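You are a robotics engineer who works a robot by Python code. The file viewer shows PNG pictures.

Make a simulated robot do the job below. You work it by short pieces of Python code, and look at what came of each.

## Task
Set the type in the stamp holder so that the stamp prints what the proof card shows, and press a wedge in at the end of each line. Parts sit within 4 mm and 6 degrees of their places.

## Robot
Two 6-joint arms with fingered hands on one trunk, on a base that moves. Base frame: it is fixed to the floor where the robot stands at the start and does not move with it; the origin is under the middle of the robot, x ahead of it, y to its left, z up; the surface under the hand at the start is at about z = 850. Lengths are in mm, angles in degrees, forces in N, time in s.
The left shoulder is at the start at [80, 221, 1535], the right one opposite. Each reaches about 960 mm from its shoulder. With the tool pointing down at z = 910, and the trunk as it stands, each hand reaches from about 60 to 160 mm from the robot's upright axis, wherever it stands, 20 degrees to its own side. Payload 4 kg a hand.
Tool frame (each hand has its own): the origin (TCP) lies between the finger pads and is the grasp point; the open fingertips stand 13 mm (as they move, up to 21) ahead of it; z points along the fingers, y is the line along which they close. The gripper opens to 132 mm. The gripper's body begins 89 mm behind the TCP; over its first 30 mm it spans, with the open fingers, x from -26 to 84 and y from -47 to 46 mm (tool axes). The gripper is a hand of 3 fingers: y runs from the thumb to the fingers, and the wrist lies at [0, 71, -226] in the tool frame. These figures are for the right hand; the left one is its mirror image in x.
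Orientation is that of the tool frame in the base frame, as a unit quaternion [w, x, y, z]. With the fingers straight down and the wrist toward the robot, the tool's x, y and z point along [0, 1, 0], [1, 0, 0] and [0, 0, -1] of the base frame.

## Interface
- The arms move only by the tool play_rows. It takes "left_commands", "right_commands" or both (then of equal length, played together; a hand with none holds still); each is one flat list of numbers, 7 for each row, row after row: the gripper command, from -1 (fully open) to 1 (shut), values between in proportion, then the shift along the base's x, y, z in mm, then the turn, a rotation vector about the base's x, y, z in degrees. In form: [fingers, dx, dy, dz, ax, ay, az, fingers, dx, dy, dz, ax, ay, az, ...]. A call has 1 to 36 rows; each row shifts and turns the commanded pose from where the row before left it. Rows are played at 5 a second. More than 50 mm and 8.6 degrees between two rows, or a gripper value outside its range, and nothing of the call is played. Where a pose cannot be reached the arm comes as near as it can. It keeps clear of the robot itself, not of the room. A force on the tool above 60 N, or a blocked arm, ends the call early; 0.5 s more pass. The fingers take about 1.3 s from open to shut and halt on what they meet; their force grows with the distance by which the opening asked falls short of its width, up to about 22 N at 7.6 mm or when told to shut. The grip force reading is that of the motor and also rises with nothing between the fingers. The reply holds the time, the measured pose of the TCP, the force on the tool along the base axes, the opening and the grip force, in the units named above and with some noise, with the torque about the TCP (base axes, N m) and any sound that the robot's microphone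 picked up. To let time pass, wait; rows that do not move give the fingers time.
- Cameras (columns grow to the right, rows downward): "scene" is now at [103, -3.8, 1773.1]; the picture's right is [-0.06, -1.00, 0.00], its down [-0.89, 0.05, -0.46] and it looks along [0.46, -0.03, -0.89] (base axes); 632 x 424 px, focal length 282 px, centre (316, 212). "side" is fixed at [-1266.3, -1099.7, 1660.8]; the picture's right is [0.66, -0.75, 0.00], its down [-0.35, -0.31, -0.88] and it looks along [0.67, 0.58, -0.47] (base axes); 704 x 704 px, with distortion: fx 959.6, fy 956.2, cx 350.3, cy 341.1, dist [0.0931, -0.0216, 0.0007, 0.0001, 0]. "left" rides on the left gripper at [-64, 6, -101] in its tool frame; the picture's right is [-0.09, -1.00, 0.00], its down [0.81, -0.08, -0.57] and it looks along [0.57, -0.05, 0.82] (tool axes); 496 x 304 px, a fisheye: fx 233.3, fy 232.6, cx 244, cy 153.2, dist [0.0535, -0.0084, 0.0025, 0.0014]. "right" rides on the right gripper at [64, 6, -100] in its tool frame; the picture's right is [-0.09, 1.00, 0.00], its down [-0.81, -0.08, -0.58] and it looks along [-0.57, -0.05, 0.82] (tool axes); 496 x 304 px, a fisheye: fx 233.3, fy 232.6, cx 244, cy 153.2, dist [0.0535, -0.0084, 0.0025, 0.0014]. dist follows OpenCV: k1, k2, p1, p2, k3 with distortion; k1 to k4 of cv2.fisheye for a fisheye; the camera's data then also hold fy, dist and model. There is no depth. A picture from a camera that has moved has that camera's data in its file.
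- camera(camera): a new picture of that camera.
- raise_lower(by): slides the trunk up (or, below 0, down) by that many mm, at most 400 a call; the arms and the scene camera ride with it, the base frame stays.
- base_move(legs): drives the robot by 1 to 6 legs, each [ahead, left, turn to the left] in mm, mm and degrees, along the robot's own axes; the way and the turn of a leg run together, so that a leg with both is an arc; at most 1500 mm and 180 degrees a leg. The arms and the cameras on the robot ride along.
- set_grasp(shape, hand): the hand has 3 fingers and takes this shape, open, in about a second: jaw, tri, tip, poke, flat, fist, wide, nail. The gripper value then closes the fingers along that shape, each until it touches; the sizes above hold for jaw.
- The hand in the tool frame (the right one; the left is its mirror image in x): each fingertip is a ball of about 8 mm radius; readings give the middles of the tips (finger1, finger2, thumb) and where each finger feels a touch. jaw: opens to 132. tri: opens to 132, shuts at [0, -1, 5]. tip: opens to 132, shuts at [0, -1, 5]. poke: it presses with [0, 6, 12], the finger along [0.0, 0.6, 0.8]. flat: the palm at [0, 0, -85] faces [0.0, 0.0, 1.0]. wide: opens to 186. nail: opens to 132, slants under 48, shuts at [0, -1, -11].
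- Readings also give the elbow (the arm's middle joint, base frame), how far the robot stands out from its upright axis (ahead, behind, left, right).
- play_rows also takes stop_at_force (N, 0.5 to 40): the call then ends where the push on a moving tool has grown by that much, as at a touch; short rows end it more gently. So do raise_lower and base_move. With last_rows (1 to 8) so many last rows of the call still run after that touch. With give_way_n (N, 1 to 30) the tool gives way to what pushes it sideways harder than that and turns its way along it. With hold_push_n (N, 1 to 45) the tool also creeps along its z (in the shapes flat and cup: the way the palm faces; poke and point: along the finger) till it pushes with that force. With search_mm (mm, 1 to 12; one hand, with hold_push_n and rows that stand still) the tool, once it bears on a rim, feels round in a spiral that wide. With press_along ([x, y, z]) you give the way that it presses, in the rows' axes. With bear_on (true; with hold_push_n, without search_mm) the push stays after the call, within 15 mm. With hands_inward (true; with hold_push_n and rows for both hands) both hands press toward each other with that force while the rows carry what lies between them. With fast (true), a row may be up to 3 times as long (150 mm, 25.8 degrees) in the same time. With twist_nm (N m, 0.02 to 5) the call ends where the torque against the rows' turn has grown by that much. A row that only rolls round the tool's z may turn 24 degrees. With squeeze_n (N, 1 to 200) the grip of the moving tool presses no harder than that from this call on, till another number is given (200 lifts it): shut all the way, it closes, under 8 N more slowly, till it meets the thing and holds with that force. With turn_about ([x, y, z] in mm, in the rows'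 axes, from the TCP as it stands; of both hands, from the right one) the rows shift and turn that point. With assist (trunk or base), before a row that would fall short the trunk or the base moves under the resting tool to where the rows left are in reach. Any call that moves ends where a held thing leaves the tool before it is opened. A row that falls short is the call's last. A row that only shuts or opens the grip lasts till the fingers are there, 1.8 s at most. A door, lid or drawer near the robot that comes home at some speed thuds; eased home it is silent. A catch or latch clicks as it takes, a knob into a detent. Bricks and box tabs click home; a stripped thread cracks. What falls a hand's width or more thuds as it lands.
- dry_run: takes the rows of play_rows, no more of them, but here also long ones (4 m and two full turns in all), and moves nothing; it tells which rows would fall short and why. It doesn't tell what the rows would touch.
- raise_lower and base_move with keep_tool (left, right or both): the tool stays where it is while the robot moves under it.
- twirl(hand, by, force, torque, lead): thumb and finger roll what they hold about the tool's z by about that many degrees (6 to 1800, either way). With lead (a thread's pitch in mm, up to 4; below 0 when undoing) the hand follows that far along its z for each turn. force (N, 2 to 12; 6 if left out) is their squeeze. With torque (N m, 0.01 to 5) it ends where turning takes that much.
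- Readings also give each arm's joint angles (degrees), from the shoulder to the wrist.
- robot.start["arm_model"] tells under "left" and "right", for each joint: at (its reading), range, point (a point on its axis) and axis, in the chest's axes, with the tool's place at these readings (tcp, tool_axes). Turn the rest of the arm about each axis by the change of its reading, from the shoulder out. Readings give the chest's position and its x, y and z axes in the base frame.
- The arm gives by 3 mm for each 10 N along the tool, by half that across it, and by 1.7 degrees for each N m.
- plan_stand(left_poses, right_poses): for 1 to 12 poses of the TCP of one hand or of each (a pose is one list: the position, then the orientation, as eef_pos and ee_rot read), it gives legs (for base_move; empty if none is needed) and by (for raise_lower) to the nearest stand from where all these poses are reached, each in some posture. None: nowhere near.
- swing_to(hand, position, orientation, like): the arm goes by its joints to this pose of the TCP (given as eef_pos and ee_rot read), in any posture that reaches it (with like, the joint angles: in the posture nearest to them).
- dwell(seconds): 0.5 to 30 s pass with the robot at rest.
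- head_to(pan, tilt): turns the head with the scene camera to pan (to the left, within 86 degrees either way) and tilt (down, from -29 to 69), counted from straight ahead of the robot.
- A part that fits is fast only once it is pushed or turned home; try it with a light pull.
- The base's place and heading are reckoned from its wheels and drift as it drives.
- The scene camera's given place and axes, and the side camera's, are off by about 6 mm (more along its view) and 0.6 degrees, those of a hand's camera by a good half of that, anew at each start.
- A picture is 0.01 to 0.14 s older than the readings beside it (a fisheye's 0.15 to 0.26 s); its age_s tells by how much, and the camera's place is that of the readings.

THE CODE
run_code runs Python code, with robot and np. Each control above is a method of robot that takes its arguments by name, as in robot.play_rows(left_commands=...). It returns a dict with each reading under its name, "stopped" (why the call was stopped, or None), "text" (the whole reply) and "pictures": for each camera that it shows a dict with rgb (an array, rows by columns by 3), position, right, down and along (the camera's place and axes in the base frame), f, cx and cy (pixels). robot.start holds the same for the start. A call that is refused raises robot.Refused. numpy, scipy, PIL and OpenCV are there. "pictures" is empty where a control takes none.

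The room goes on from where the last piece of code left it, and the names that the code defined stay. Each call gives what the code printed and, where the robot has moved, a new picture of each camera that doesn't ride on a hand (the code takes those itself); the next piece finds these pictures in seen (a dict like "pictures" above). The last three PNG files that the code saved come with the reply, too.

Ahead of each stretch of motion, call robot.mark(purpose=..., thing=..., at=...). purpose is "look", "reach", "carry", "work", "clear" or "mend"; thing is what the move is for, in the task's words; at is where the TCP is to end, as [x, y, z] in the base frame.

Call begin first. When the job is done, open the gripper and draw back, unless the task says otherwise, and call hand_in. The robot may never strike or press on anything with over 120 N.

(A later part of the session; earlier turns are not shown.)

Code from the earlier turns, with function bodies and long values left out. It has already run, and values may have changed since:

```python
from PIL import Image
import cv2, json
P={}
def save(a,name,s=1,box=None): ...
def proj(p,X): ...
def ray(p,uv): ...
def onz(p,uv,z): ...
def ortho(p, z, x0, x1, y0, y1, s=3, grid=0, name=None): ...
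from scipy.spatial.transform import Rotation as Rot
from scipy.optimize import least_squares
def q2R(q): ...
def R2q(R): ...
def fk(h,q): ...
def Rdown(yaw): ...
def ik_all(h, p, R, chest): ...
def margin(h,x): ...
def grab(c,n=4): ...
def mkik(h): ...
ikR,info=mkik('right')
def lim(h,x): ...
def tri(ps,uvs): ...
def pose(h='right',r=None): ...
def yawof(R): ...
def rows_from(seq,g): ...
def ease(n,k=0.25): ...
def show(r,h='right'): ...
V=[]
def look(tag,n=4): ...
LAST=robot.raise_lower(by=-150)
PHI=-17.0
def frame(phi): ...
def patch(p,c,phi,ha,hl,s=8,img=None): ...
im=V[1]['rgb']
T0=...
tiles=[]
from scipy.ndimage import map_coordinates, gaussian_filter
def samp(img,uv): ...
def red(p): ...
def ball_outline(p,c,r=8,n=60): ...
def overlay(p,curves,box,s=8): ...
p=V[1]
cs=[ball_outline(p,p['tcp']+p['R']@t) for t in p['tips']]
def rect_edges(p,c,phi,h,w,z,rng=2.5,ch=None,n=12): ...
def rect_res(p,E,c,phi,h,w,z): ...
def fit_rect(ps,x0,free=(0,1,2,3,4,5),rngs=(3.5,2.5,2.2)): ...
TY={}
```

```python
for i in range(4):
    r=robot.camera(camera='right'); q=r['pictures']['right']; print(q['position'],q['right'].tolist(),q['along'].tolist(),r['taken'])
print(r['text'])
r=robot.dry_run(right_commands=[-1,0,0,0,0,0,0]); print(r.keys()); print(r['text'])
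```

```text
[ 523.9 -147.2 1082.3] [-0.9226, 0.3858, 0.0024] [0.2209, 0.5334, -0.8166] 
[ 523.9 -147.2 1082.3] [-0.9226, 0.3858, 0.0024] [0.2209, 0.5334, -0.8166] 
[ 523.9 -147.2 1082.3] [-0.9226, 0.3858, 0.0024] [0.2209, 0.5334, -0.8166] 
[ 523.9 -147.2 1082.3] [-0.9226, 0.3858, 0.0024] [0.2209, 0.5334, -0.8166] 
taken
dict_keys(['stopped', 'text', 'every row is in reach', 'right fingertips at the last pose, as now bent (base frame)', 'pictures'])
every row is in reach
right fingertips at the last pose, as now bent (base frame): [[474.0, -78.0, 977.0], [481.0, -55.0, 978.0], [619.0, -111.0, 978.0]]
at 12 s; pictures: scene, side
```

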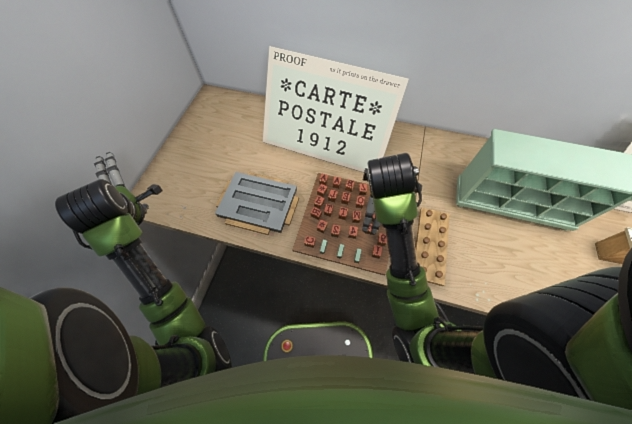

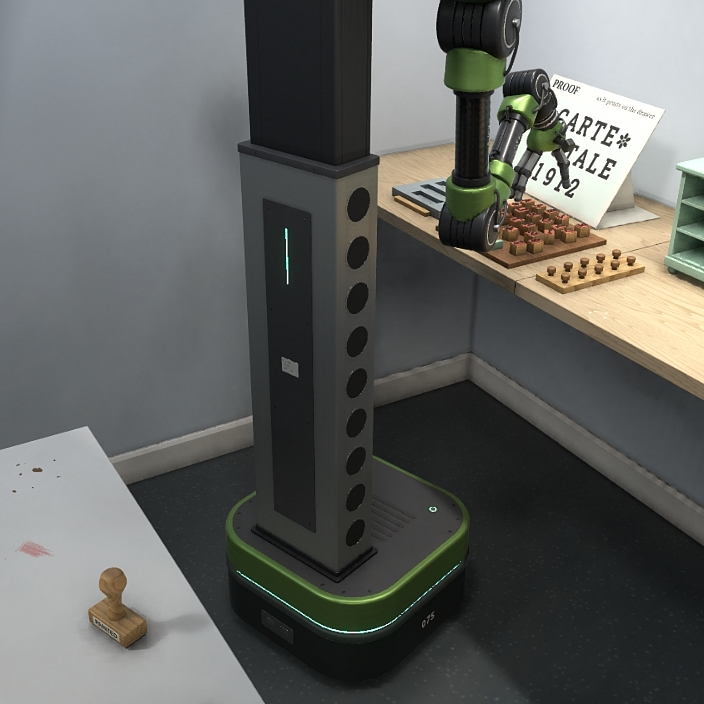

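```python
CT=np.array([64,6,-100.]); _r=np.array([-6,64,0.]);_r/=np.linalg.norm(_r); _t=np.radians(35.1)
_a=np.array([-64/64.28*np.sin(_t),-6/64.28*np.sin(_t),np.cos(_t)]); _a/=np.linalg.norm(_a); CR=np.c_[_r,np.cross(_a,_r),_a]
def setnom(p):
    if 'Rn' in p: return p
    M=np.c_[p['right'],p['down'],p['along']]; U,_,Vt=np.linalg.svd(M); p['Rn']=U@Vt; p['pn']=p['position'].copy()
    p['R']=p['Rn']@CR.T; p['tcp']=p['pn']-p['R']@CT; return p
CAL=np.zeros(7)
def applycal(p,cal=None,dpose=None):
    cal=CAL if cal is None else cal
    q=dict(p); R=p['Rn']@cv2.Rodrigues(np.radians(cal[3:6]))[0]; pos=p['pn']+p['Rn']@cal[:3]
    if dpose is not None:
        Q=cv2.Rodrigues(np.radians(np.array(dpose[3:6],float)))[0]; R=Q@R; pos=p['tcp']+Q@(pos-p['tcp'])+dpose[:3]
    q['position']=pos; q['right'],q['down'],q['along']=R.T; q['f']=233.3*(1+cal[6]/100); q['fy']=232.6*(1+cal[6]/100); return q
for v in V: print(v['tcp'],end=' '); setnom(v); print(v['tcp'],v['R'][:,2]*1000,yawof(v['R']))
Vs=setnom(P['right']); print(Vs['tcp'],Vs['R'][:,2]*1000,yawof(Vs['R']))
def gray(p):
    if 'gray' not in p: p['gray']=gaussian_filter(p['rgb'].astype(float)@[.5,.35,.15],0.3)
    return p['gray']
def ball_pts(p,c,r,a0,a1,rng=3):
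    g=gray(p); out=[]; t=np.arange(-rng,rng+.01,.1)
    for a in np.radians(np.arange(a0,a1,5)):
        d=np.array([np.cos(a),-np.sin(a)]); pr=samp(g,np.array(c)+(r+t)[:,None]*d); gr=np.gradient(gaussian_filter(pr,2,mode='nearest')); i=np.argmax(gr)
        if i<4 or i>len(t)-5 or pr[i:].max()-pr[:i].min()<25: continue
        w=np.clip(gr-.5*gr[i],0,None)*(np.abs(t-t[i])<1.5); out.append(np.array(c)+(r+w@t/w.sum())*d)
    return np.array(out)
def fit_ball(p,pts):
    d=ray(p,pts); v=np.linalg.lstsq(d,np.ones(len(d)),rcond=None)[0]; n=np.linalg.norm(v); al=np.arccos(1/n)
    return v/n,al,np.std(np.arccos(d@v/n)-al)*233
ims=[]
for v in [Vs]+V[:2]:
    a=ball_pts(v,(120,150),13.7,-10,170); b=ball_pts(v,(365.5,111.5),14.3,50,220)
    for pts in (a,b):
        if len(pts)>6:
            d,al,e=fit_ball(v,pts); print(len(pts),proj(v,v['position']+d*100),'dist for r=8: %.1f'%(8/np.sin(al)),round(e,2))
    ims.append(np.hstack([overlay(v,[a],(95,125,145,175),7),overlay(v,[b] if len(b) else [],(340,90,400,160),5)]))
for t in V[1]['tips']: print('pred',proj(V[1],V[1]['tcp']+V[1]['R']@t),np.linalg.norm(t-CT))
Image.fromarray(np.vstack(ims)).save('a.png')
```

```text
[ 546.   -90.6 1132.7] [ 547.88  -88.83 1133.55] [    0.42     2.36 -1000.  ] 162.7234205917203
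[547.3 -89.1 983.3] [548.58 -87.54 982.48] [  -1.12    3.5  -999.99] 162.66527598007906
[ 655.31 -194.79  984.9 ] [   -1.99     0.24 -1000.  ] 0.10024821371969993
31 [119.45 149.79] dist for r=8: 134.3 0.41
34 [364.16 111.03] dist for r=8: 142.0 0.23
32 [120.27 150.06] dist for r=8: 130.3 0.58
36 [119.7  149.83] dist for r=8: 134.8 0.69
30 [364.42 111.12] dist for r=8: 141.9 0.23
pred [378.92 109.71] 135.42400082703213
pred [371.34 147.94] 146.9232792990954
pred [117.79 150.09] 146.55227736203898
at 12 s; pictures: a.png
```

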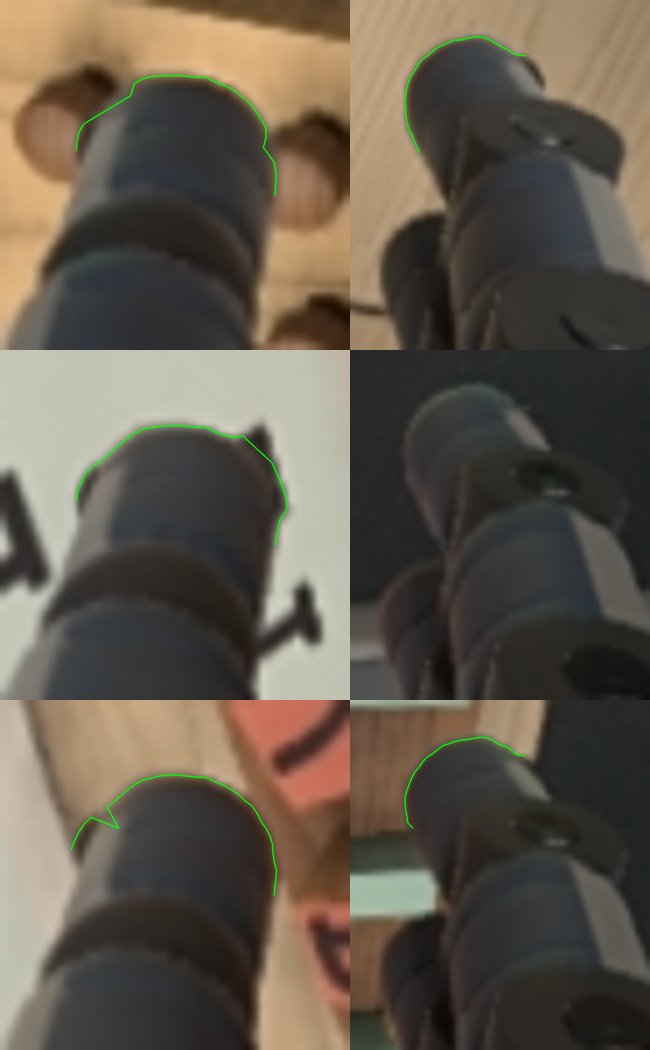

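```python
from scipy.sparse import lil_matrix
names=list(T0)
# edge points per view per type
def collect(v,guess,free=(0,1,2)):
    x,Es,e=fit_rect([v],guess,free=free,rngs=(4,2.5,2.2)); return x,Es[0],e
OBS=[]
for vi,v in enumerate(V[:2]):
    for k in names:
        x,E,e=collect(v,[*TY[k]],free=(0,1,2,3,4)); OBS.append((v,k,E))
for k,g in dict(E2=(639,-156,-20),U=(592,-151,-25),n1a=(556,-122,33),n9=(489,-127,-12),n1b=(453,-107,-15)).items():
    x,E,e=collect(Vs,[*g,27,21.5,882],free=(0,1,2,3,4)); print(k,x,e,len(E)); OBS.append((Vs,k,E))
TIPOBS=[(np.array([12.2,73.9,5.1]),(364.3,111.05)),(np.array([0.2,-74.8,4.3]),(120.0,150.0))]
def solve(focal=0.01,tipw=1/0.7):
    x0=np.r_[np.zeros(7),877,27.5,21.5,np.zeros(3),np.concatenate([TY[k][:3] for k in names])]
    def f(x):
        cal=x[:7]; z,h,w=x[7:10]; od=x[10:13]; T=x[13:].reshape(-1,3); out=[]; cache={}
        for v,k,E in OBS:
            if id(v) not in cache: cache[id(v)]=applycal(v,cal,np.r_[od[:2],0,0,0,od[2]] if v is Vs else None)
            q=cache[id(v)]; t=T[names.index(k)]
            out.append(rect_res(q,E,t[:2],t[2],h,w,z)*np.minimum(E[:,3],50)/50*233/np.linalg.norm(q['position']-[t[0],t[1],z])/0.6)
        q=applycal(V[1],cal)
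        for t,uv in TIPOBS: out.append((proj(q,q['tcp']+q['R']@t)-uv)*tipw)
        out.append(cal/[4,4,8,.5,.5,.5,focal]); out.append(od/[2,2,.2])
        return np.concatenate(out)
    r=least_squares(f,x0,loss='soft_l1',f_scale=1.0); return r,f
for foc,tw in ((0.01,1/.7),(3,1/.7),(0.01,1e-3),(3,1e-3)):
    r,f=solve(foc,tw); print('cal',r.x[:7],'z,h,w',r.x[7:10],'odo',r.x[10:13],'cost %.0f'%r.cost,len(r.fun),'tips',r.fun[-14:-10]/tw)
```

```text
E2 [ 638.85 -155.85  -22.22   26.86   20.79  882.  ] 0.032100670090192414 48
U [ 589.5  -151.01  -27.53   26.93   20.97  882.  ] 0.050324958160891886 47
n1a [ 554.8  -122.37   33.17   27.17   20.87  882.  ] 0.03757020509151442 47
n9 [ 488.93 -127.44  -14.89   27.58   20.82  882.  ] 0.036226741517812217 45
n1b [ 453.67 -107.01  -17.22   27.42   20.75  882.  ] 0.031788184739688655 46
cal [ 2.88 -0.09 -9.7  -0.24  0.34  0.24  0.  ] z,h,w [883.33  27.88  21.74] odo [ 0.18  1.87 -0.13] cost 158 2427 tips [-0.04  0.08  0.14  0.08]
cal [  2.84   0.64 -11.55   0.09   0.32   0.2    1.27] z,h,w [883.    27.75  21.62] odo [ 0.02  1.8  -0.28] cost 150 2427 tips [-0.02  0.11  0.14  0.05]
cal [ 2.5  -1.25 -9.69 -0.24  0.39  0.16  0.  ] z,h,w [882.65  27.89  21.74] odo [ 0.41  0.14 -0.13] cost 158 2427 tips [0.46 2.25 0.42 1.75]
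cal [  2.36  -0.99 -10.88   0.09   0.4    0.09   1.27] z,h,w [881.5   27.75  21.62] odo [ 0.41  0.12 -0.28] cost 149 2427 tips [ 1.15  3.03 -0.07  2.39]
at 12 s; pictures: none, as the robot has not moved
```

```python
r,f=solve(); CAL=r.x[:7].copy(); ZT=r.x[7]; ODO=r.x[10:13].copy()
for i,k in enumerate(names): TY[k]=np.r_[r.x[13+3*i:16+3*i],27.9,21.75,ZT]
def sd_rect(P2,t,h=28,w=22):
    a,l=frame(t[2]); d=np.asarray(P2)[...,:2]-t[:2]; q=np.stack([np.abs(d@a[:2])-h/2,np.abs(d@l[:2])-w/2],-1)
    return np.linalg.norm(np.maximum(q,0),axis=-1)+np.minimum(q.max(-1),0)
def room(k,present):
    t=TY[k]; a,l=frame(t[2]); out=[]
    for sg in (1,-1):
        c=t[:2]+sg*a[:2]*22; ds={j:sd_rect(c,TY[j])-8 for j in present if j!=k}; j=min(ds,key=ds.get); out.append((j,round(float(ds[j]),1)))
    return out
for k in names: print(k,TY[k][:3],room(k,names))
C1=applycal(V[1]); C0=applycal(V[0])
im=patch(C1,(590,-30,ZT),PHI,160,150,3.5)
Image.fromarray(im).save('a.png')
Image.fromarray(np.hstack([patch(c,(640,235,872),PHI,110,125,2.5) for c in (C0,C1)])).save('b.png')
```

```text
A1 [707.64  34.54 -18.61] [('A2', 24.6), ('st1', -4.3)]
A2 [693.9   -6.41 -15.21] [('A1', 23.9), ('L', 8.3)]
B [680.16 -47.66 -21.19] [('s7', 23.3), ('E1', 5.8)]
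s7 [662.58 -86.4   -5.03] [('B', 17.8), ('O', 4.3)]
E2 [ 643.12 -150.4   -22.41] [('U', 47.9), ('U', 4.7)]
st1 [666.26  42.66 -33.77] [('A1', -1.4), ('F', -0.8)]
L [644.38  10.17 -20.53] [('A2', 8.2), ('T1', 8.3)]
E1 [633.8  -29.12 -17.23] [('B', 6.0), ('T2', 10.3)]
O [616.83 -72.04 -15.93] [('s7', 3.2), ('M', 7.7)]
P [ 603.01 -113.08  -22.68] [('E2', 9.3), ('n1a', 5.6)]
U [ 592.61 -145.25  -28.  ] [('E2', 6.0), ('n1a', 5.9)]
F [623.69  55.38 -30.78] [('st1', -1.4), ('R', -2.9)]
T1 [594.82  27.   -20.88] [('L', 8.3), ('R', 10.1)]
T2 [581.01 -15.85 -18.42] [('E1', 10.4), ('n2', 18.6)]
M [567.51 -54.64  -9.54] [('O', 8.3), ('n4', 9.1)]
n1a [ 557.06 -115.76   33.12] [('P', 7.0), ('S', 13.2)]
R [585.25  65.95  57.27] [('F', 15.7), ('T1', 5.3)]
st2 [540.85  51.04 -28.21] [('R', 12.8), ('C', 16.0)]
n2 [523.96  12.18 -16.2 ] [('T2', 19.0), ('st2', 28.0)]
n4 [517.02 -38.3  -14.87] [('M', 8.6), ('n2', 31.9)]
S [ 523.87  -91.7  -106.2 ] [('n9', 3.8), ('n4', 10.2)]
n9 [ 489.54 -120.75  -15.44] [('S', 15.2), ('n1b', -3.1)]
C [ 493.79   89.48 -106.55] [('st2', 33.2), ('st2', 46.8)]
n1b [453.32 -99.59 -17.55] [('n9', -3.4), ('n9', 40.5)]
at 12 s; pictures: a.png, b.png
```

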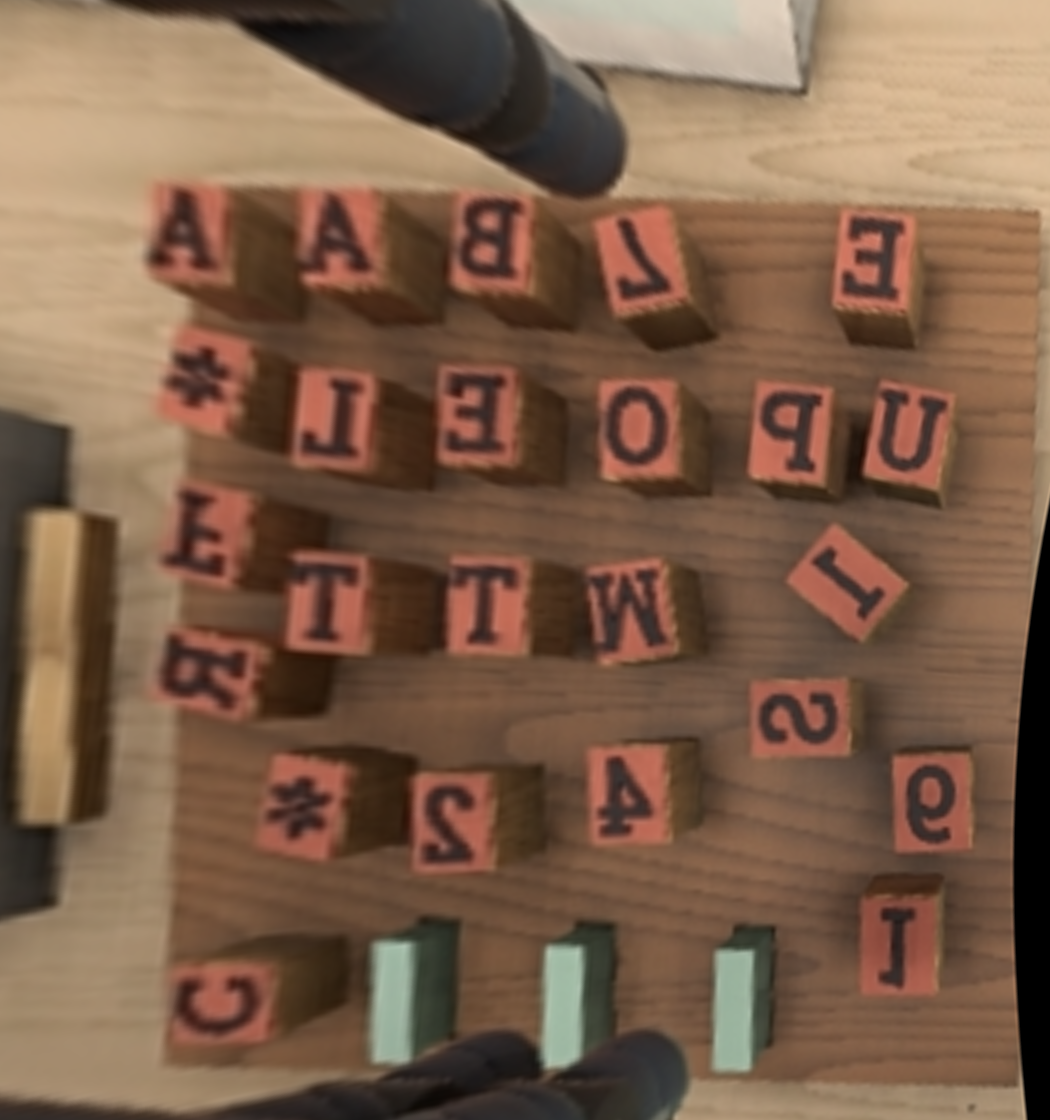

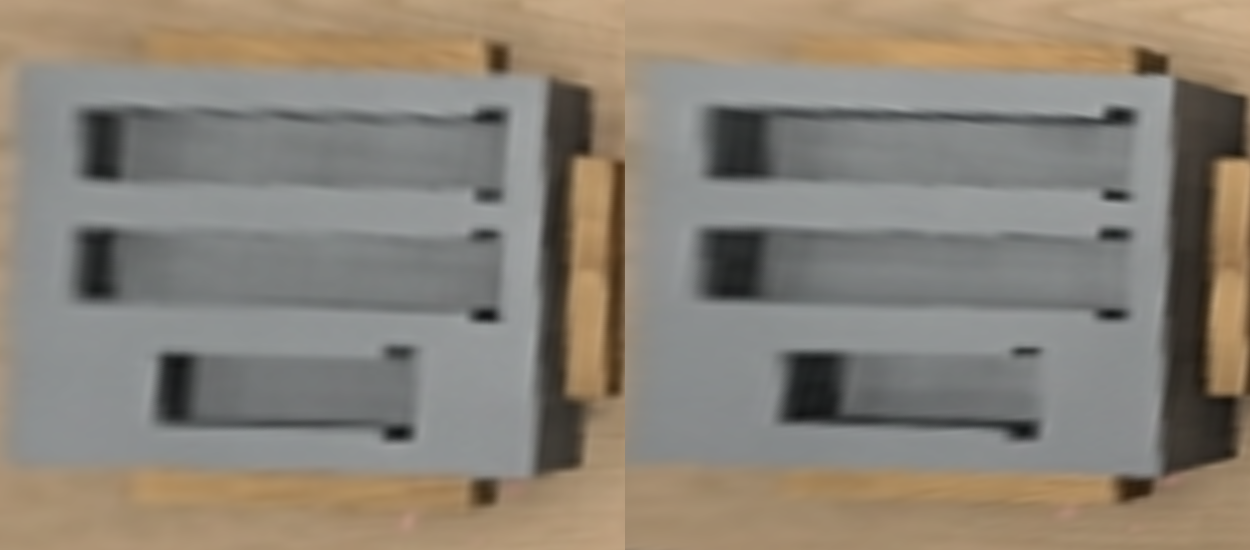

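```python
G=-1.0
def gval(w): return 1-w/66.
def cur():
    p=setnom(robot.camera(camera='right')['pictures']['right']); return p['tcp'],p['R']
def look(tag,n=3):
    p=setnom(grab('right',n)); p['tag']=tag; p['tips']=np.array(LAST['right_fingertips']); p['w']=LAST['right_grip_width']; V.append(p); return applycal(p)
def chest(): return np.array(LAST['chest position'],float)
def play(seq,g=None,hold=0,**kw):
    global LAST,G
    g=G if g is None else g
    rows=rows_from(seq,g); gl=g if np.isscalar(g) else g[-1]
    rows+=[float(gl),0,0,0,0,0,0]*hold
    LAST=robot.play_rows(right_commands=rows,**kw); G=gl; show(LAST)
    for k in LAST:
        if 'sound' in k or 'touch' in k or 'hear' in k: print('  ',k,LAST[k])
    return LAST
def smooth(a,lo,hi):
    b=np.clip((a-lo)/(hi-lo),0,1); return b*b*(3-2*b)
def arc(p0,R0,p1,yaw1,zclear=None,vmax=40,wmax=7.5,nmin=3,yaw0=None,R1=None,lift=0):
    """flowing path: optional straight lift, then travel with the turn; returns list of poses"""
    p0=np.array(p0,float);p1=np.array(p1,float)
    y0=yawof(R0) if yaw0 is None else yaw0
    if yaw0 is None and y0<-150: y0+=360
    E0=Rot.from_matrix(R0@Rdown(y0).T).as_rotvec()
    E1=np.zeros(3) if R1 is None else Rot.from_matrix(R1@Rdown(yaw1).T).as_rotvec()
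    # dense path
    if lift>0:
        a=p0+[0,0,lift]; zc=max(zclear or 0,a[2]); 
        c1=np.r_[a[:2],zc+10]; c2=np.r_[p1[:2],max(zc,p1[2])+5]
        t=np.linspace(0,1,200)[:,None]; B=(1-t)**3*a+3*(1-t)**2*t*c1+3*(1-t)*t*t*c2+t**3*p1
        Pp=np.vstack([np.linspace(p0,a,30)[:-1],B]); u=np.r_[np.zeros(29),smooth(t[:,0],0,1)]
        wgt=np.r_[np.full(29,3.),np.linspace(3,1,40),np.ones(159)]
    else:
        t=np.linspace(0,1,200)[:,None]; Pp=p0+(p1-p0)*t; u=t[:,0]; wgt=np.ones(199)
    c=np.r_[0,np.cumsum(np.maximum(np.linalg.norm(np.diff(Pp,axis=0),axis=1)*wgt/vmax,np.abs(np.diff(u))*abs(yaw1-y0)/wmax)+1e-6)]
    n=max(nmin,int(np.ceil(c[-1]+1.5))); s=ease(n,min(.5,1.5/n))*c[-1]
    seq=[]
    for si in s:
        pi=np.array([np.interp(si,c,Pp[:,j]) for j in range(3)]); ui=np.interp(si,c,u)
        seq.append((pi,Rot.from_rotvec(E0*(1-ui)+E1*ui).as_matrix()@Rdown(y0+(yaw1-y0)*ui)))
    seq[0]=(p0,R0); return seq
def check(seq):
    ms=[(margin('right',x),lim('right',x)) for x in (ikR(p,R,chest()+[0,0,3]) for p,R in seq)]; return min(ms)
p0,R0=cur(); t=TY['st2']
seq=arc(p0,R0,[t[0],t[1],925],t[2]+180,nmin=7); print(len(seq),check(seq))
robot.mark(purpose='reach',thing='type *',at=[t[0],t[1],884])
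play(seq,gval(36),hold=1)
print(LAST['right_fingertips'])
c=look('hover st2'); print(c['tcp'],yawof(c['R']),c['R'][:,2]*1000)
cs=[ball_outline(c,c['tcp']+c['R']@t) for t in c['tips']]
Image.fromarray(overlay(c,cs,(0,0,496,304),2.5)).save('a.png')
```

```text
8 (np.float64(14.76232755407932), 'J4:15')
t 14.0 stop None p [541.4, 49.9, 925.6] yaw 151.8 z [-0.004, -0.005, -1.0] F [-0.1, 0.1, 0.3] w 35.5 g 0.0
[[11.9, 24.9, 5.0], [-11.9, 25.2, 5.3], [0.3, -26.0, 3.6]]
[541.04  52.81 925.6 ] 151.91705121428063 [  -4.75   -4.31 -999.98]
at 14 s; pictures: scene, side, a.png
```

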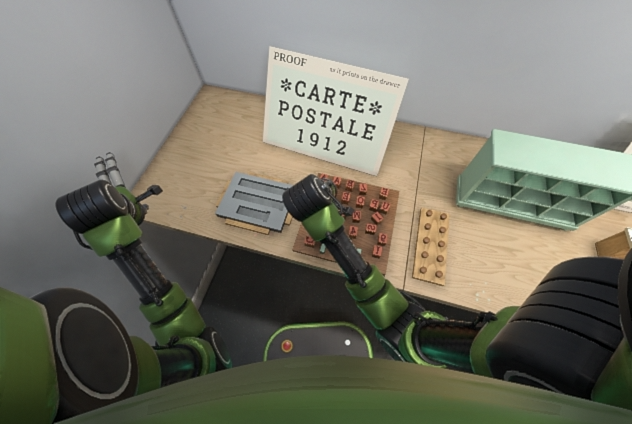

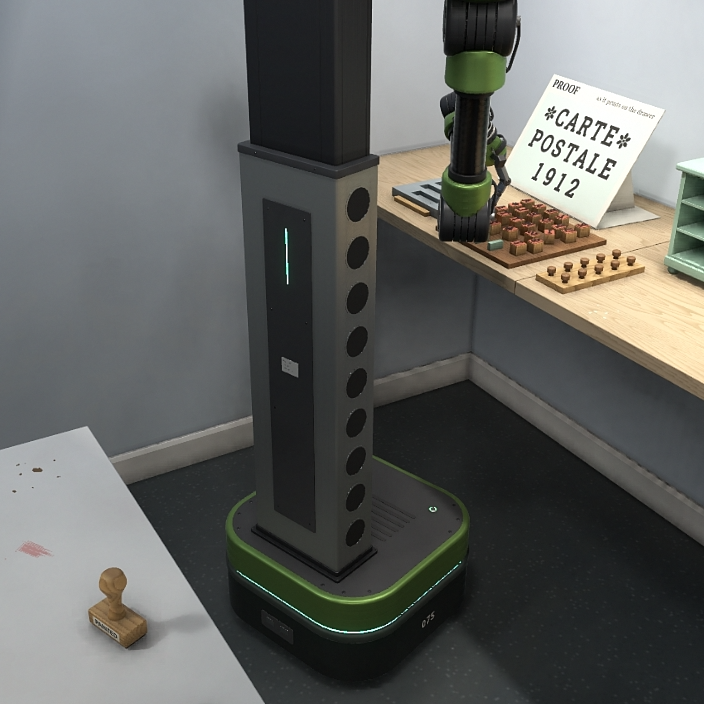

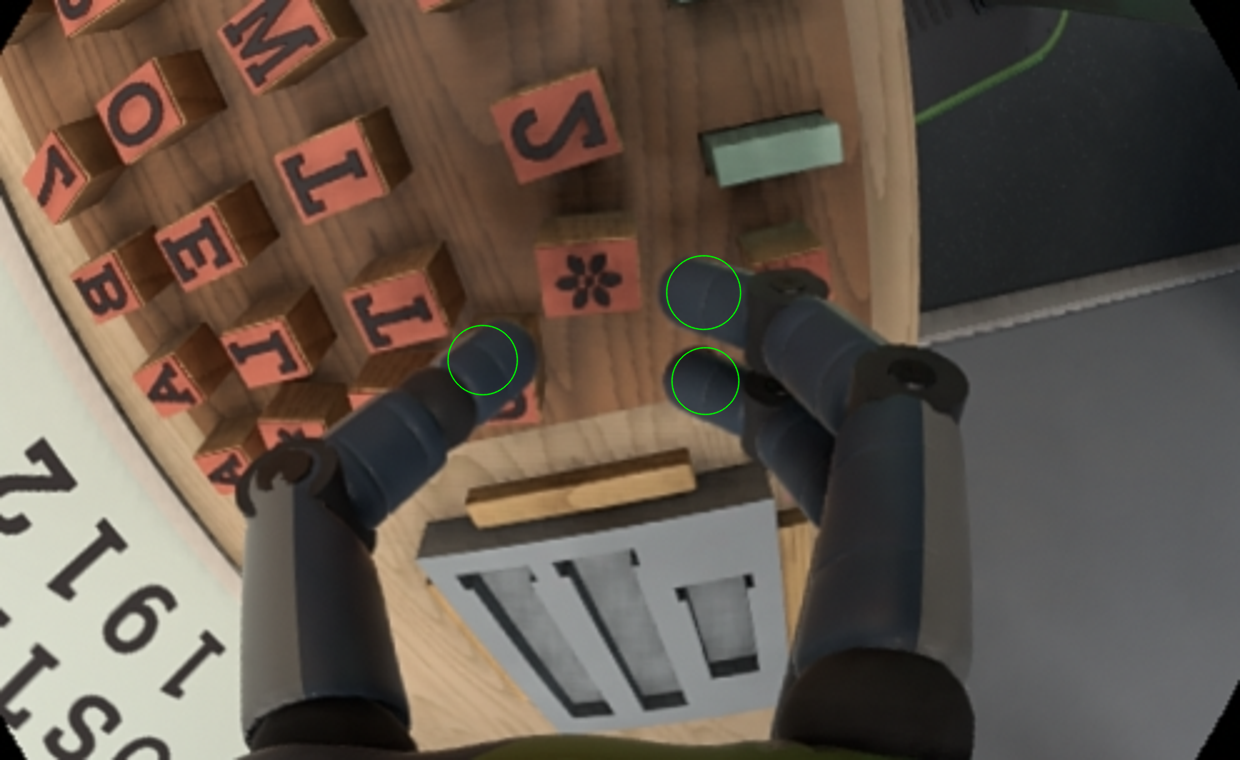

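```python
def ontool(c,uv,x):
    d=c['R'].T@ray(c,uv)[0]; o=c['R'].T@(c['position']-c['tcp']); return o+d*(x-o[0])/d[0]
for nm,cc,uv,x in (('open DIP',C1,(948,288),22),('open PIP',C1,(980,390),23),('open th',C1,(245,488),12),('now DIP',c,(785,286),22),('now PIP',c,(911,374),23),('now tip',c,(697,292),12),('now f2 tip',c,(698,381),-12),('now th tip',c,(503,352),0),('now th DIP',c,(440,405),0),('now th PIP',c,(290,472),12)):
    print(nm,ontool(cc,(uv[0]/2.5-.3,uv[1]/2.5-.3),x))
Image.fromarray(overlay(c,cs,(90,70,400,230),4)).save('a.png')
sc=grab('side',4); save(sc['rgb'],'s.png',8,(440,110,560,240))
for k in ('st2','n2','T1','T2','E1','M','L'):
    x,Es,e=fit_rect([c],TY[k],free=(0,1,2,3,4)); print(k,x,x[:3]-TY[k][:3],e)
```

```text
open DIP [ 22.    68.53 -18.77]
open PIP [ 23.    56.47 -50.84]
open th [ 12.   -56.48 -48.2 ]
now DIP [ 22.    37.3  -14.61]
now PIP [ 23.    47.75 -45.77]
now tip [12.   23.58  5.09]
now f2 tip [-12.    23.56   5.49]
now th tip [  0.   -21.57   6.65]
now th DIP [  0.   -32.54 -12.46]
now th PIP [ 12.   -48.8  -44.59]
st2 [542.88  51.56 -28.26  27.75  22.01 883.33] [ 2.03  0.52 -0.05] 0.058524255814968694
n2 [525.74  11.76 -16.11  27.84  21.7  883.33] [ 1.78 -0.42  0.09] 0.03091562027971437
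T1 [597.81  27.45 -20.6   28.52  21.97 883.33] [2.99 0.44 0.28] 0.051943407176458116
T2 [583.49 -16.38 -18.71  28.35  21.52 883.33] [ 2.48 -0.53 -0.29] 0.050033121405329985
E1 [634.05 -28.62 -17.88  22.32  21.49 883.33] [ 0.25  0.5  -0.64] 0.06265121169743611
M [569.55 -55.73  -8.93  28.11  21.9  883.33] [ 2.04 -1.09  0.62] 0.05999194999272448
L [648.03  10.56 -21.82  28.36  21.94 883.33] [ 3.65  0.39 -1.29] 0.052252751181051195
at 14 s; pictures: a.png, s.png
```

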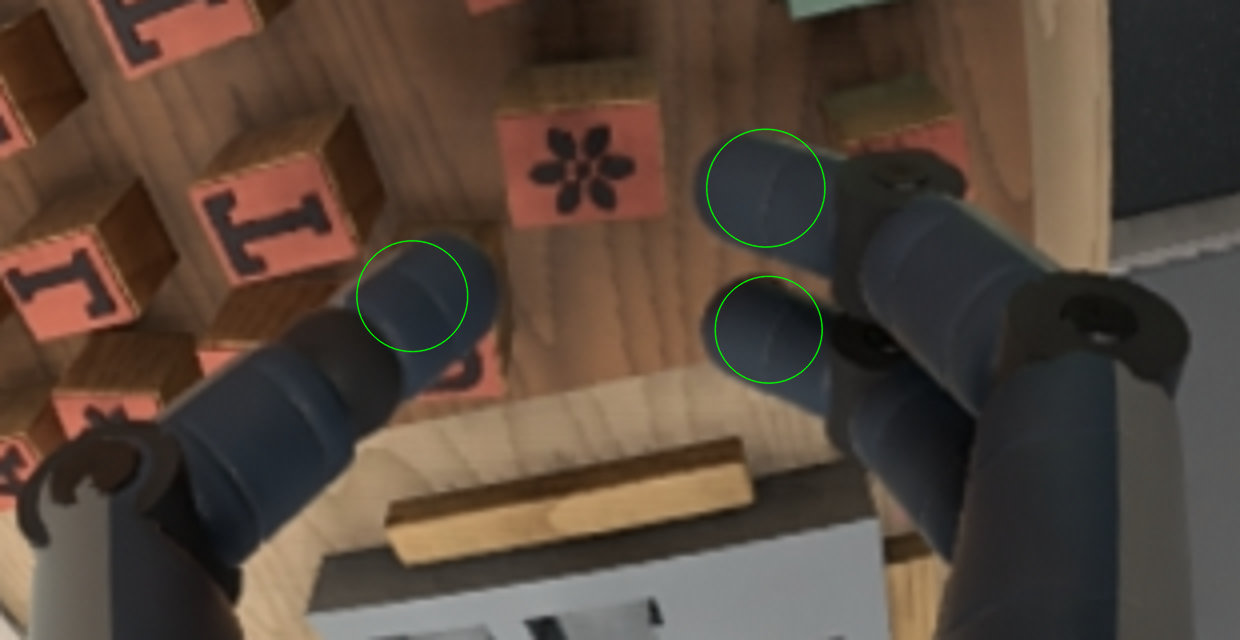

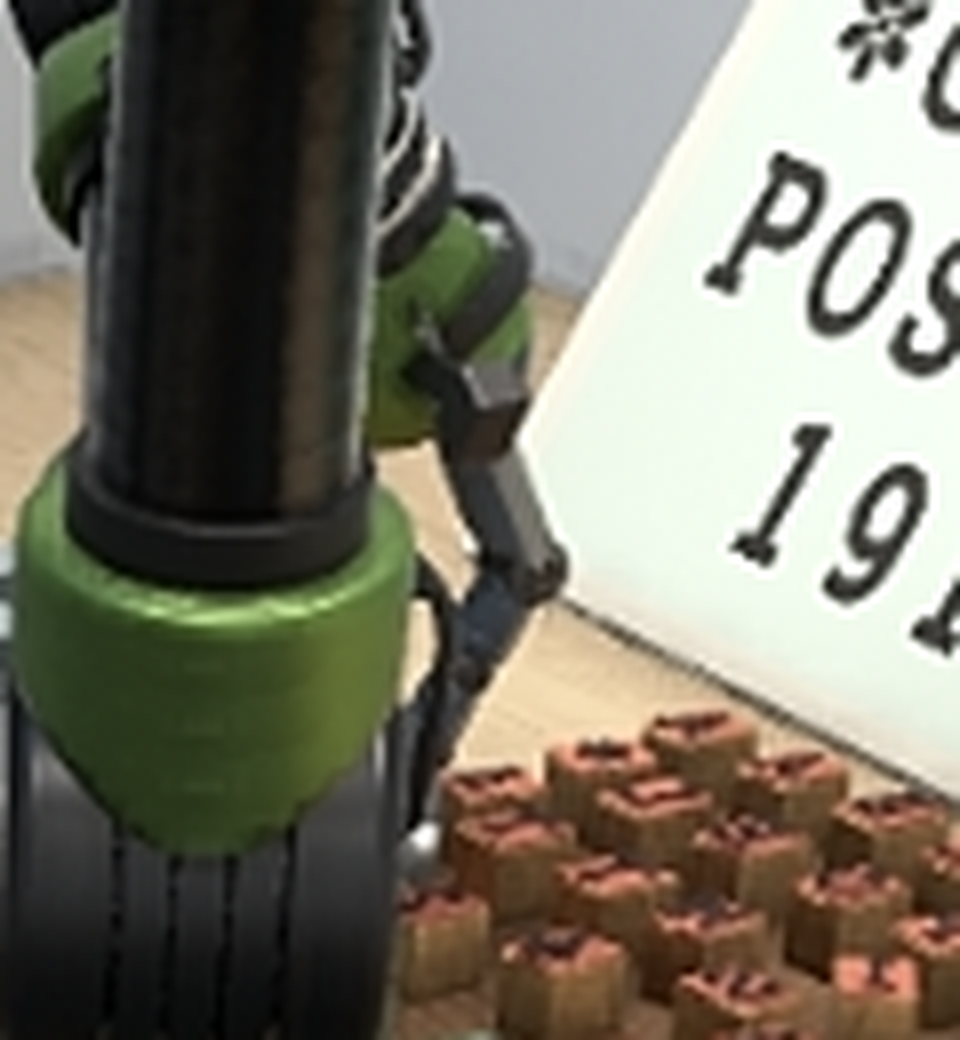

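```python
for i in range(2):
    LAST=robot.dwell(seconds=0.5); show(LAST); print(LAST['right_fingertips'],LAST['robot x, y, heading'],LAST['chest position'],LAST['right_joint angles'])
    c=look('hover st2 b'); print(c['tcp'],yawof(c['R']),c['R'][:,2]*1000)
    x,Es,e=fit_rect([c],TY['n2'],free=(0,1,2,3,4)); print('n2',x, 'px',proj(c,[x[0],x[1],ZT]))
c2=applycal(V[2]); x,Es,e=fit_rect([c2],TY['n2'],free=(0,1,2,3,4)); print('n2 first',x, 'px',proj(c2,[x[0],x[1],ZT]))
cs=[ball_outline(c,c['tcp']+c['R']@t) for t in c['tips']]
Image.fromarray(overlay(c,cs,(90,70,400,230),4)).save('a.png')
```

```text
t 14.5 stop None p [541.4, 49.8, 925.7] yaw 152.0 z [-0.004, -0.005, -1.0] F [0.1, 0.7, 1.1] w 36.1 g 0.0
[[11.9, 24.9, 5.0], [-11.9, 25.2, 5.3], [0.5, -27.5, 4.1]] [102.5, 82.8, -0.2] [103.1, 81.8, 1386.2] [-37.3, 2.6, 0.0, 117.4, -36.2, -98.7, -127.4]
[541.14  52.77 925.73] 151.93984244964605 [  -4.58   -3.84 -999.98]
n2 [525.65  11.6  -16.11  27.86  21.69 883.33] px [222.11  50.72]
t 15.0 stop None p [541.4, 49.8, 925.7] yaw 152.0 z [-0.004, -0.005, -1.0] F [0.5, 0.9, 0.2] w 36.1 g 0.0
[[11.9, 24.9, 5.0], [-11.9, 25.2, 5.3], [0.5, -27.5, 4.1]] [102.5, 82.8, -0.2] [103.2, 81.8, 1386.2] [-37.3, 2.6, 0.0, 117.4, -36.2, -98.7, -127.4]
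[541.12  52.76 925.62] 151.94158630329616 [  -4.73   -3.98 -999.98]
n2 [525.66  11.61 -16.11  27.84  21.61 883.33] px [222.09  50.81]
n2 first [525.74  11.76 -16.11  27.84  21.7  883.33] px [221.96  51.1 ]
at 15 s; pictures: scene, side, a.png
```

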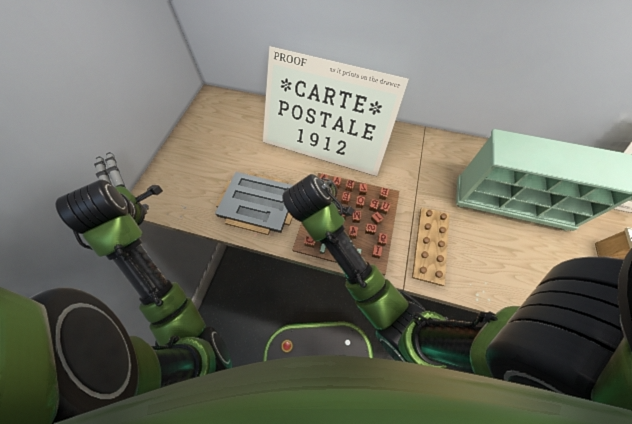

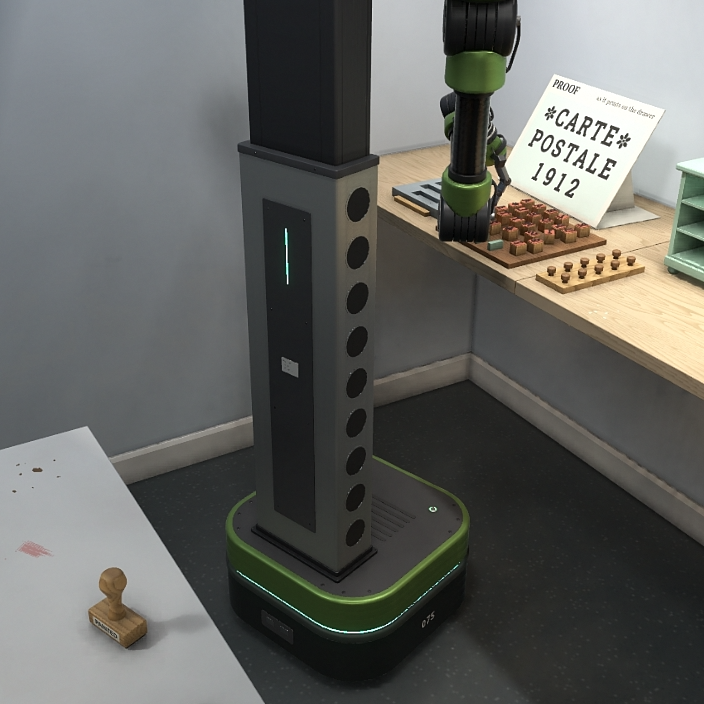

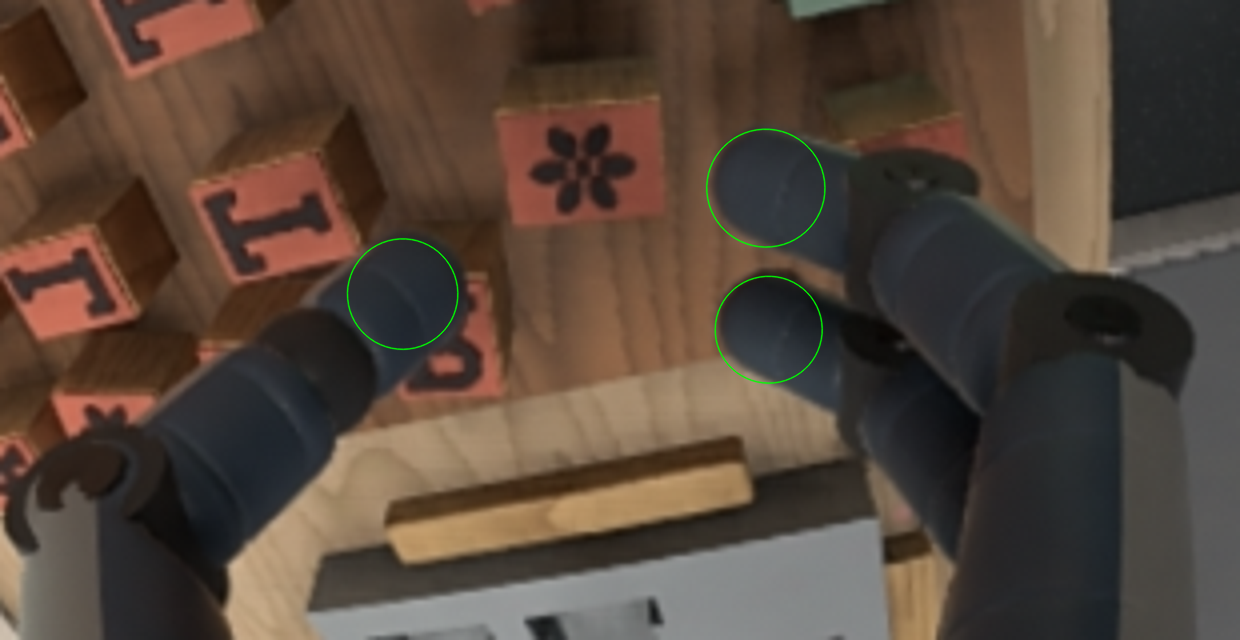

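```python
def rb(p):
    if 'rb' not in p:
        a=p['rgb'].astype(float); p['rb']=gaussian_filter(a[...,0]-0.5*a[...,2],0.3)
    return p['rb']
def ball_pts2(p,c,r,a0,a1,rng=3.5):
    g=rb(p); out=[]; t=np.arange(-rng,rng+.01,.1)
    for a in np.radians(np.arange(a0,a1,6)):
        d=np.array([np.cos(a),-np.sin(a)]); pr=samp(g,np.array(c)+(r+t)[:,None]*d); gr=np.gradient(gaussian_filter(pr,2,mode='nearest')); i=np.argmax(gr)
        if i<4 or i>len(t)-5 or pr[i:].max()-pr[:i].min()<15: continue
        w=np.clip(gr-.5*gr[i],0,None)*(np.abs(t-t[i])<1.5); out.append(np.array(c)+(r+w@t/w.sum())*d)
    return np.array(out)
v=V[-1]; c=applycal(v); TIP2=[]; cv=[]
for t,(a0,a1) in zip(v['tips'],((80,250),(80,250),(-50,130))):
    X=c['tcp']+c['R']@t; uv=proj(c,X); rr=233*8/np.linalg.norm(X-c['position'])
    pts=ball_pts2(c,uv,rr,a0,a1); d,al,e=fit_ball(c,pts); m=proj(c,c['position']+d*100)
    print(len(pts),uv,m,'radius mm',np.sin(al)*np.linalg.norm(X-c['position']),e); TIP2.append((t,m)); cv.append(pts)
Image.fromarray(overlay(c,cv,(160,90,320,180),7)).save('a.png')
V2=v
for k in ('st2','n2','T1','T2','L','O','A2','B','E1'):
    g=TY[k].copy(); g[0]+=2.3
    x,E,e=collect(c,g,free=(0,1,2)); print(k,x[:3]-TY[k][:3],len(E),round(e,2)); OBS.append((v,k,E))
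def solve2(focal=0.01,tipw=1/0.7,ps=1.0,pr=0.1):
    vs=[Vs,V[0],V[1]]
    x0=np.r_[CAL,ZT,27.9,21.75,np.zeros(18),np.concatenate([TY[k][:3] for k in names])]
    def f(x):
        cal=x[:7]; z,h,w=x[7:10]; od=x[10:28].reshape(3,6); T=x[28:].reshape(-1,3); out=[]
        cache={id(u):applycal(u,cal,od[i]) for i,u in enumerate(vs)}; cache[id(V2)]=applycal(V2,cal)
        for u,k,E in OBS:
            q=cache[id(u)]; t=T[names.index(k)]
            out.append(rect_res(q,E,t[:2],t[2],h,w,z)*np.minimum(E[:,3],50)/50*233/np.linalg.norm(q['position']-[t[0],t[1],z])/0.6)
        out.append(cal/[4,4,8,.5,.5,.5,focal]); out.append((od/[[2.5,2.5,ps,pr,pr,.25],[ps]*3+[pr]*3,[ps]*3+[pr]*3]).ravel())
        q=cache[id(V2)]
        for t,uv in TIPOBS+TIP2: out.append((proj(q,q['tcp']+q['R']@t)-uv)*tipw)
        return np.concatenate(out)
    r=least_squares(f,x0,loss='soft_l1',f_scale=1.0); return r
for foc in (0.01,3):
    r=solve2(foc); print('cal',r.x[:7],'z,h,w',r.x[7:10],'cost %.0f'%r.cost,'tips',r.fun[-10:]*.7); print(r.x[10:28].reshape(3,6))
```

```text
29 [280.94 116.56] [281.5 115.6] radius mm 7.574004486923062 0.16766872460568402
29 [281.66 151.93] [282.5  150.34] radius mm 7.952505036975173 0.16513059209003594
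28 [190.19 143.03] [191.92 142.56] radius mm 8.447576055053055 0.34204082718152723
st2 [ 1.96  0.31 -0.13] 48 0.07
n2 [ 1.71 -0.55  0.1 ] 48 0.05
T1 [2.7  0.33 0.35] 48 0.13
T2 [ 2.23 -0.58 -0.18] 48 0.11
L [ 3.42  0.23 -1.52] 44 0.09
O [ 2.67 -1.23  0.25] 48 0.12
A2 [ 3.98 -0.18  0.1 ] 47 0.09
B [ 3.33 -0.44 -0.65] 41 0.05
E1 [ 2.84 -0.52 -0.79] 39 0.06
cal [  2.99   1.28 -10.13   0.18   0.07   0.47   0.  ] z,h,w [887.15  27.69  21.46] cost 178 tips [ 0.2  -1.11  1.46 -0.01  0.    0.11 -0.05  0.83 -0.67  0.04]
[[ 0.68  0.62  1.62  0.02  0.09 -0.11]
 [ 0.95  2.37  0.64  0.02  0.04  0.  ]
 [ 0.44  1.08  2.19 -0.01 -0.05  0.07]]
cal [  3.18   1.2  -11.06   0.15  -0.     0.38   0.6 ] z,h,w [887.58  27.6   21.4 ] cost 177 tips [ 0.26 -0.9   1.5  -0.17 -0.03  0.25 -0.08  0.92 -0.63  0.  ]
[[ 0.66  1.36  1.77  0.02  0.11 -0.17]
 [ 0.38  2.29  0.9   0.02  0.05  0.03]
 [ 0.32  1.34  2.32  0.01 -0.04  0.09]]
at 15 s; pictures: a.png
```

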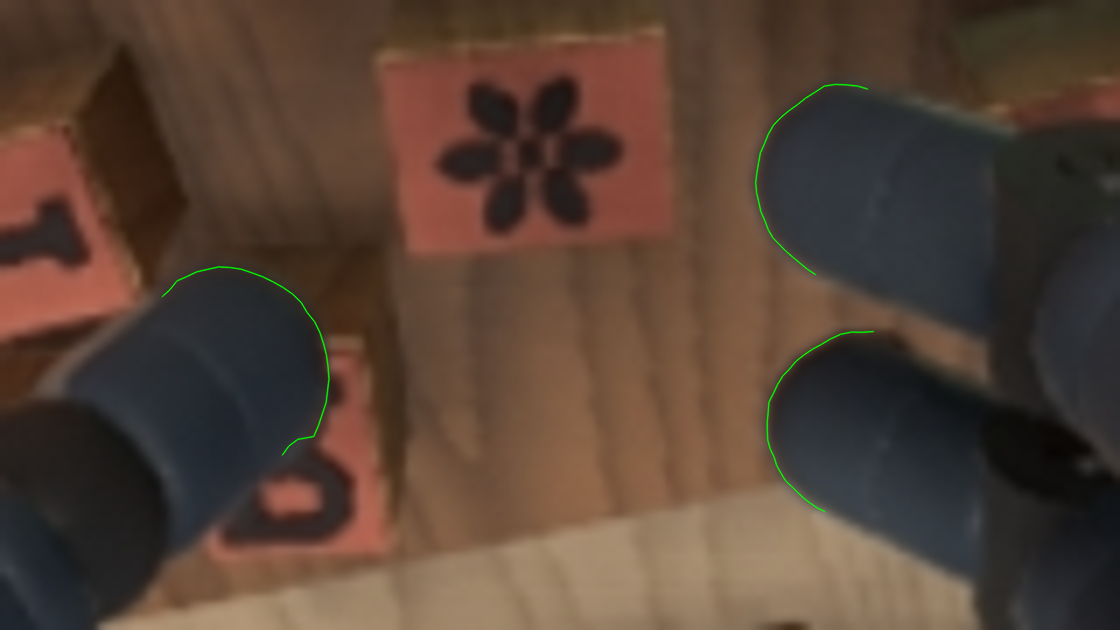

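```python
r=solve2(); CAL=r.x[:7].copy(); ZT=r.x[7]; DP=r.x[10:28].reshape(3,6)
for i,k in enumerate(names): TY[k]=np.r_[r.x[28+3*i:31+3*i],27.7,21.5,ZT]
c=applycal(V2); x,Es,e=fit_rect([c],TY['st2'],free=(0,1,2)); print(x)
def line(p0,R0,p1,R1,n):
    rv=Rot.from_matrix(R1@R0.T).as_rotvec(); s=ease(n,.4)
    return [(p0+(np.array(p1)-p0)*a,Rot.from_rotvec(rv*a).as_matrix()@R0) for a in s]
p0,R0=cur(); R1=Rdown(x[2]+180); p1=np.r_[x[:2],888.5]+R1[:,1]*1.0
play(line(p0,R0,p1,R1,5),hold=3)
c=look('at st2'); print(p1,c['tcp'],yawof(c['R']),c['R'][:,2]*1000)
x2,Es,e=fit_rect([c,applycal(V2)],x); print(x2,e)
print('in tool',c['R'].T@(np.r_[x2[:2],x2[5]]-c['tcp']))
def rect_curve(c,x):
    a,l=frame(x[2]); C=np.r_[x[:2],x[5]]; P4=[C+a*x[3]/2*i+l*x[4]/2*j for i,j in((1,1),(1,-1),(-1,-1),(-1,1),(1,1))]
    return proj(c,np.vstack([np.linspace(P4[i],P4[i+1],8) for i in range(4)]))
cs=[ball_outline(c,c['tcp']+c['R']@t) for t in c['tips']]+[rect_curve(c,x2)]
Image.fromarray(overlay(c,cs,(90,50,400,230),4)).save('a.png')
```

```text
[542.24  49.76 -28.75  27.7   21.5  887.15]
t 16.7 stop None p [540.3, 45.8, 885.2] yaw 150.9 z [0.001, 0.005, -1.0] F [0.0, 0.1, 0.2] w 36.1 g 0.1
[541.36  50.24 888.5 ] [541.35  48.19 887.53] 151.04146264532665 [   2.09    2.97 -999.99]
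[543.76  50.28 -28.92  27.89  22.08 884.43] 0.19393505164513294
in tool [-2.99 -1.1   3.12]
at 17 s; pictures: scene, side, a.png
```

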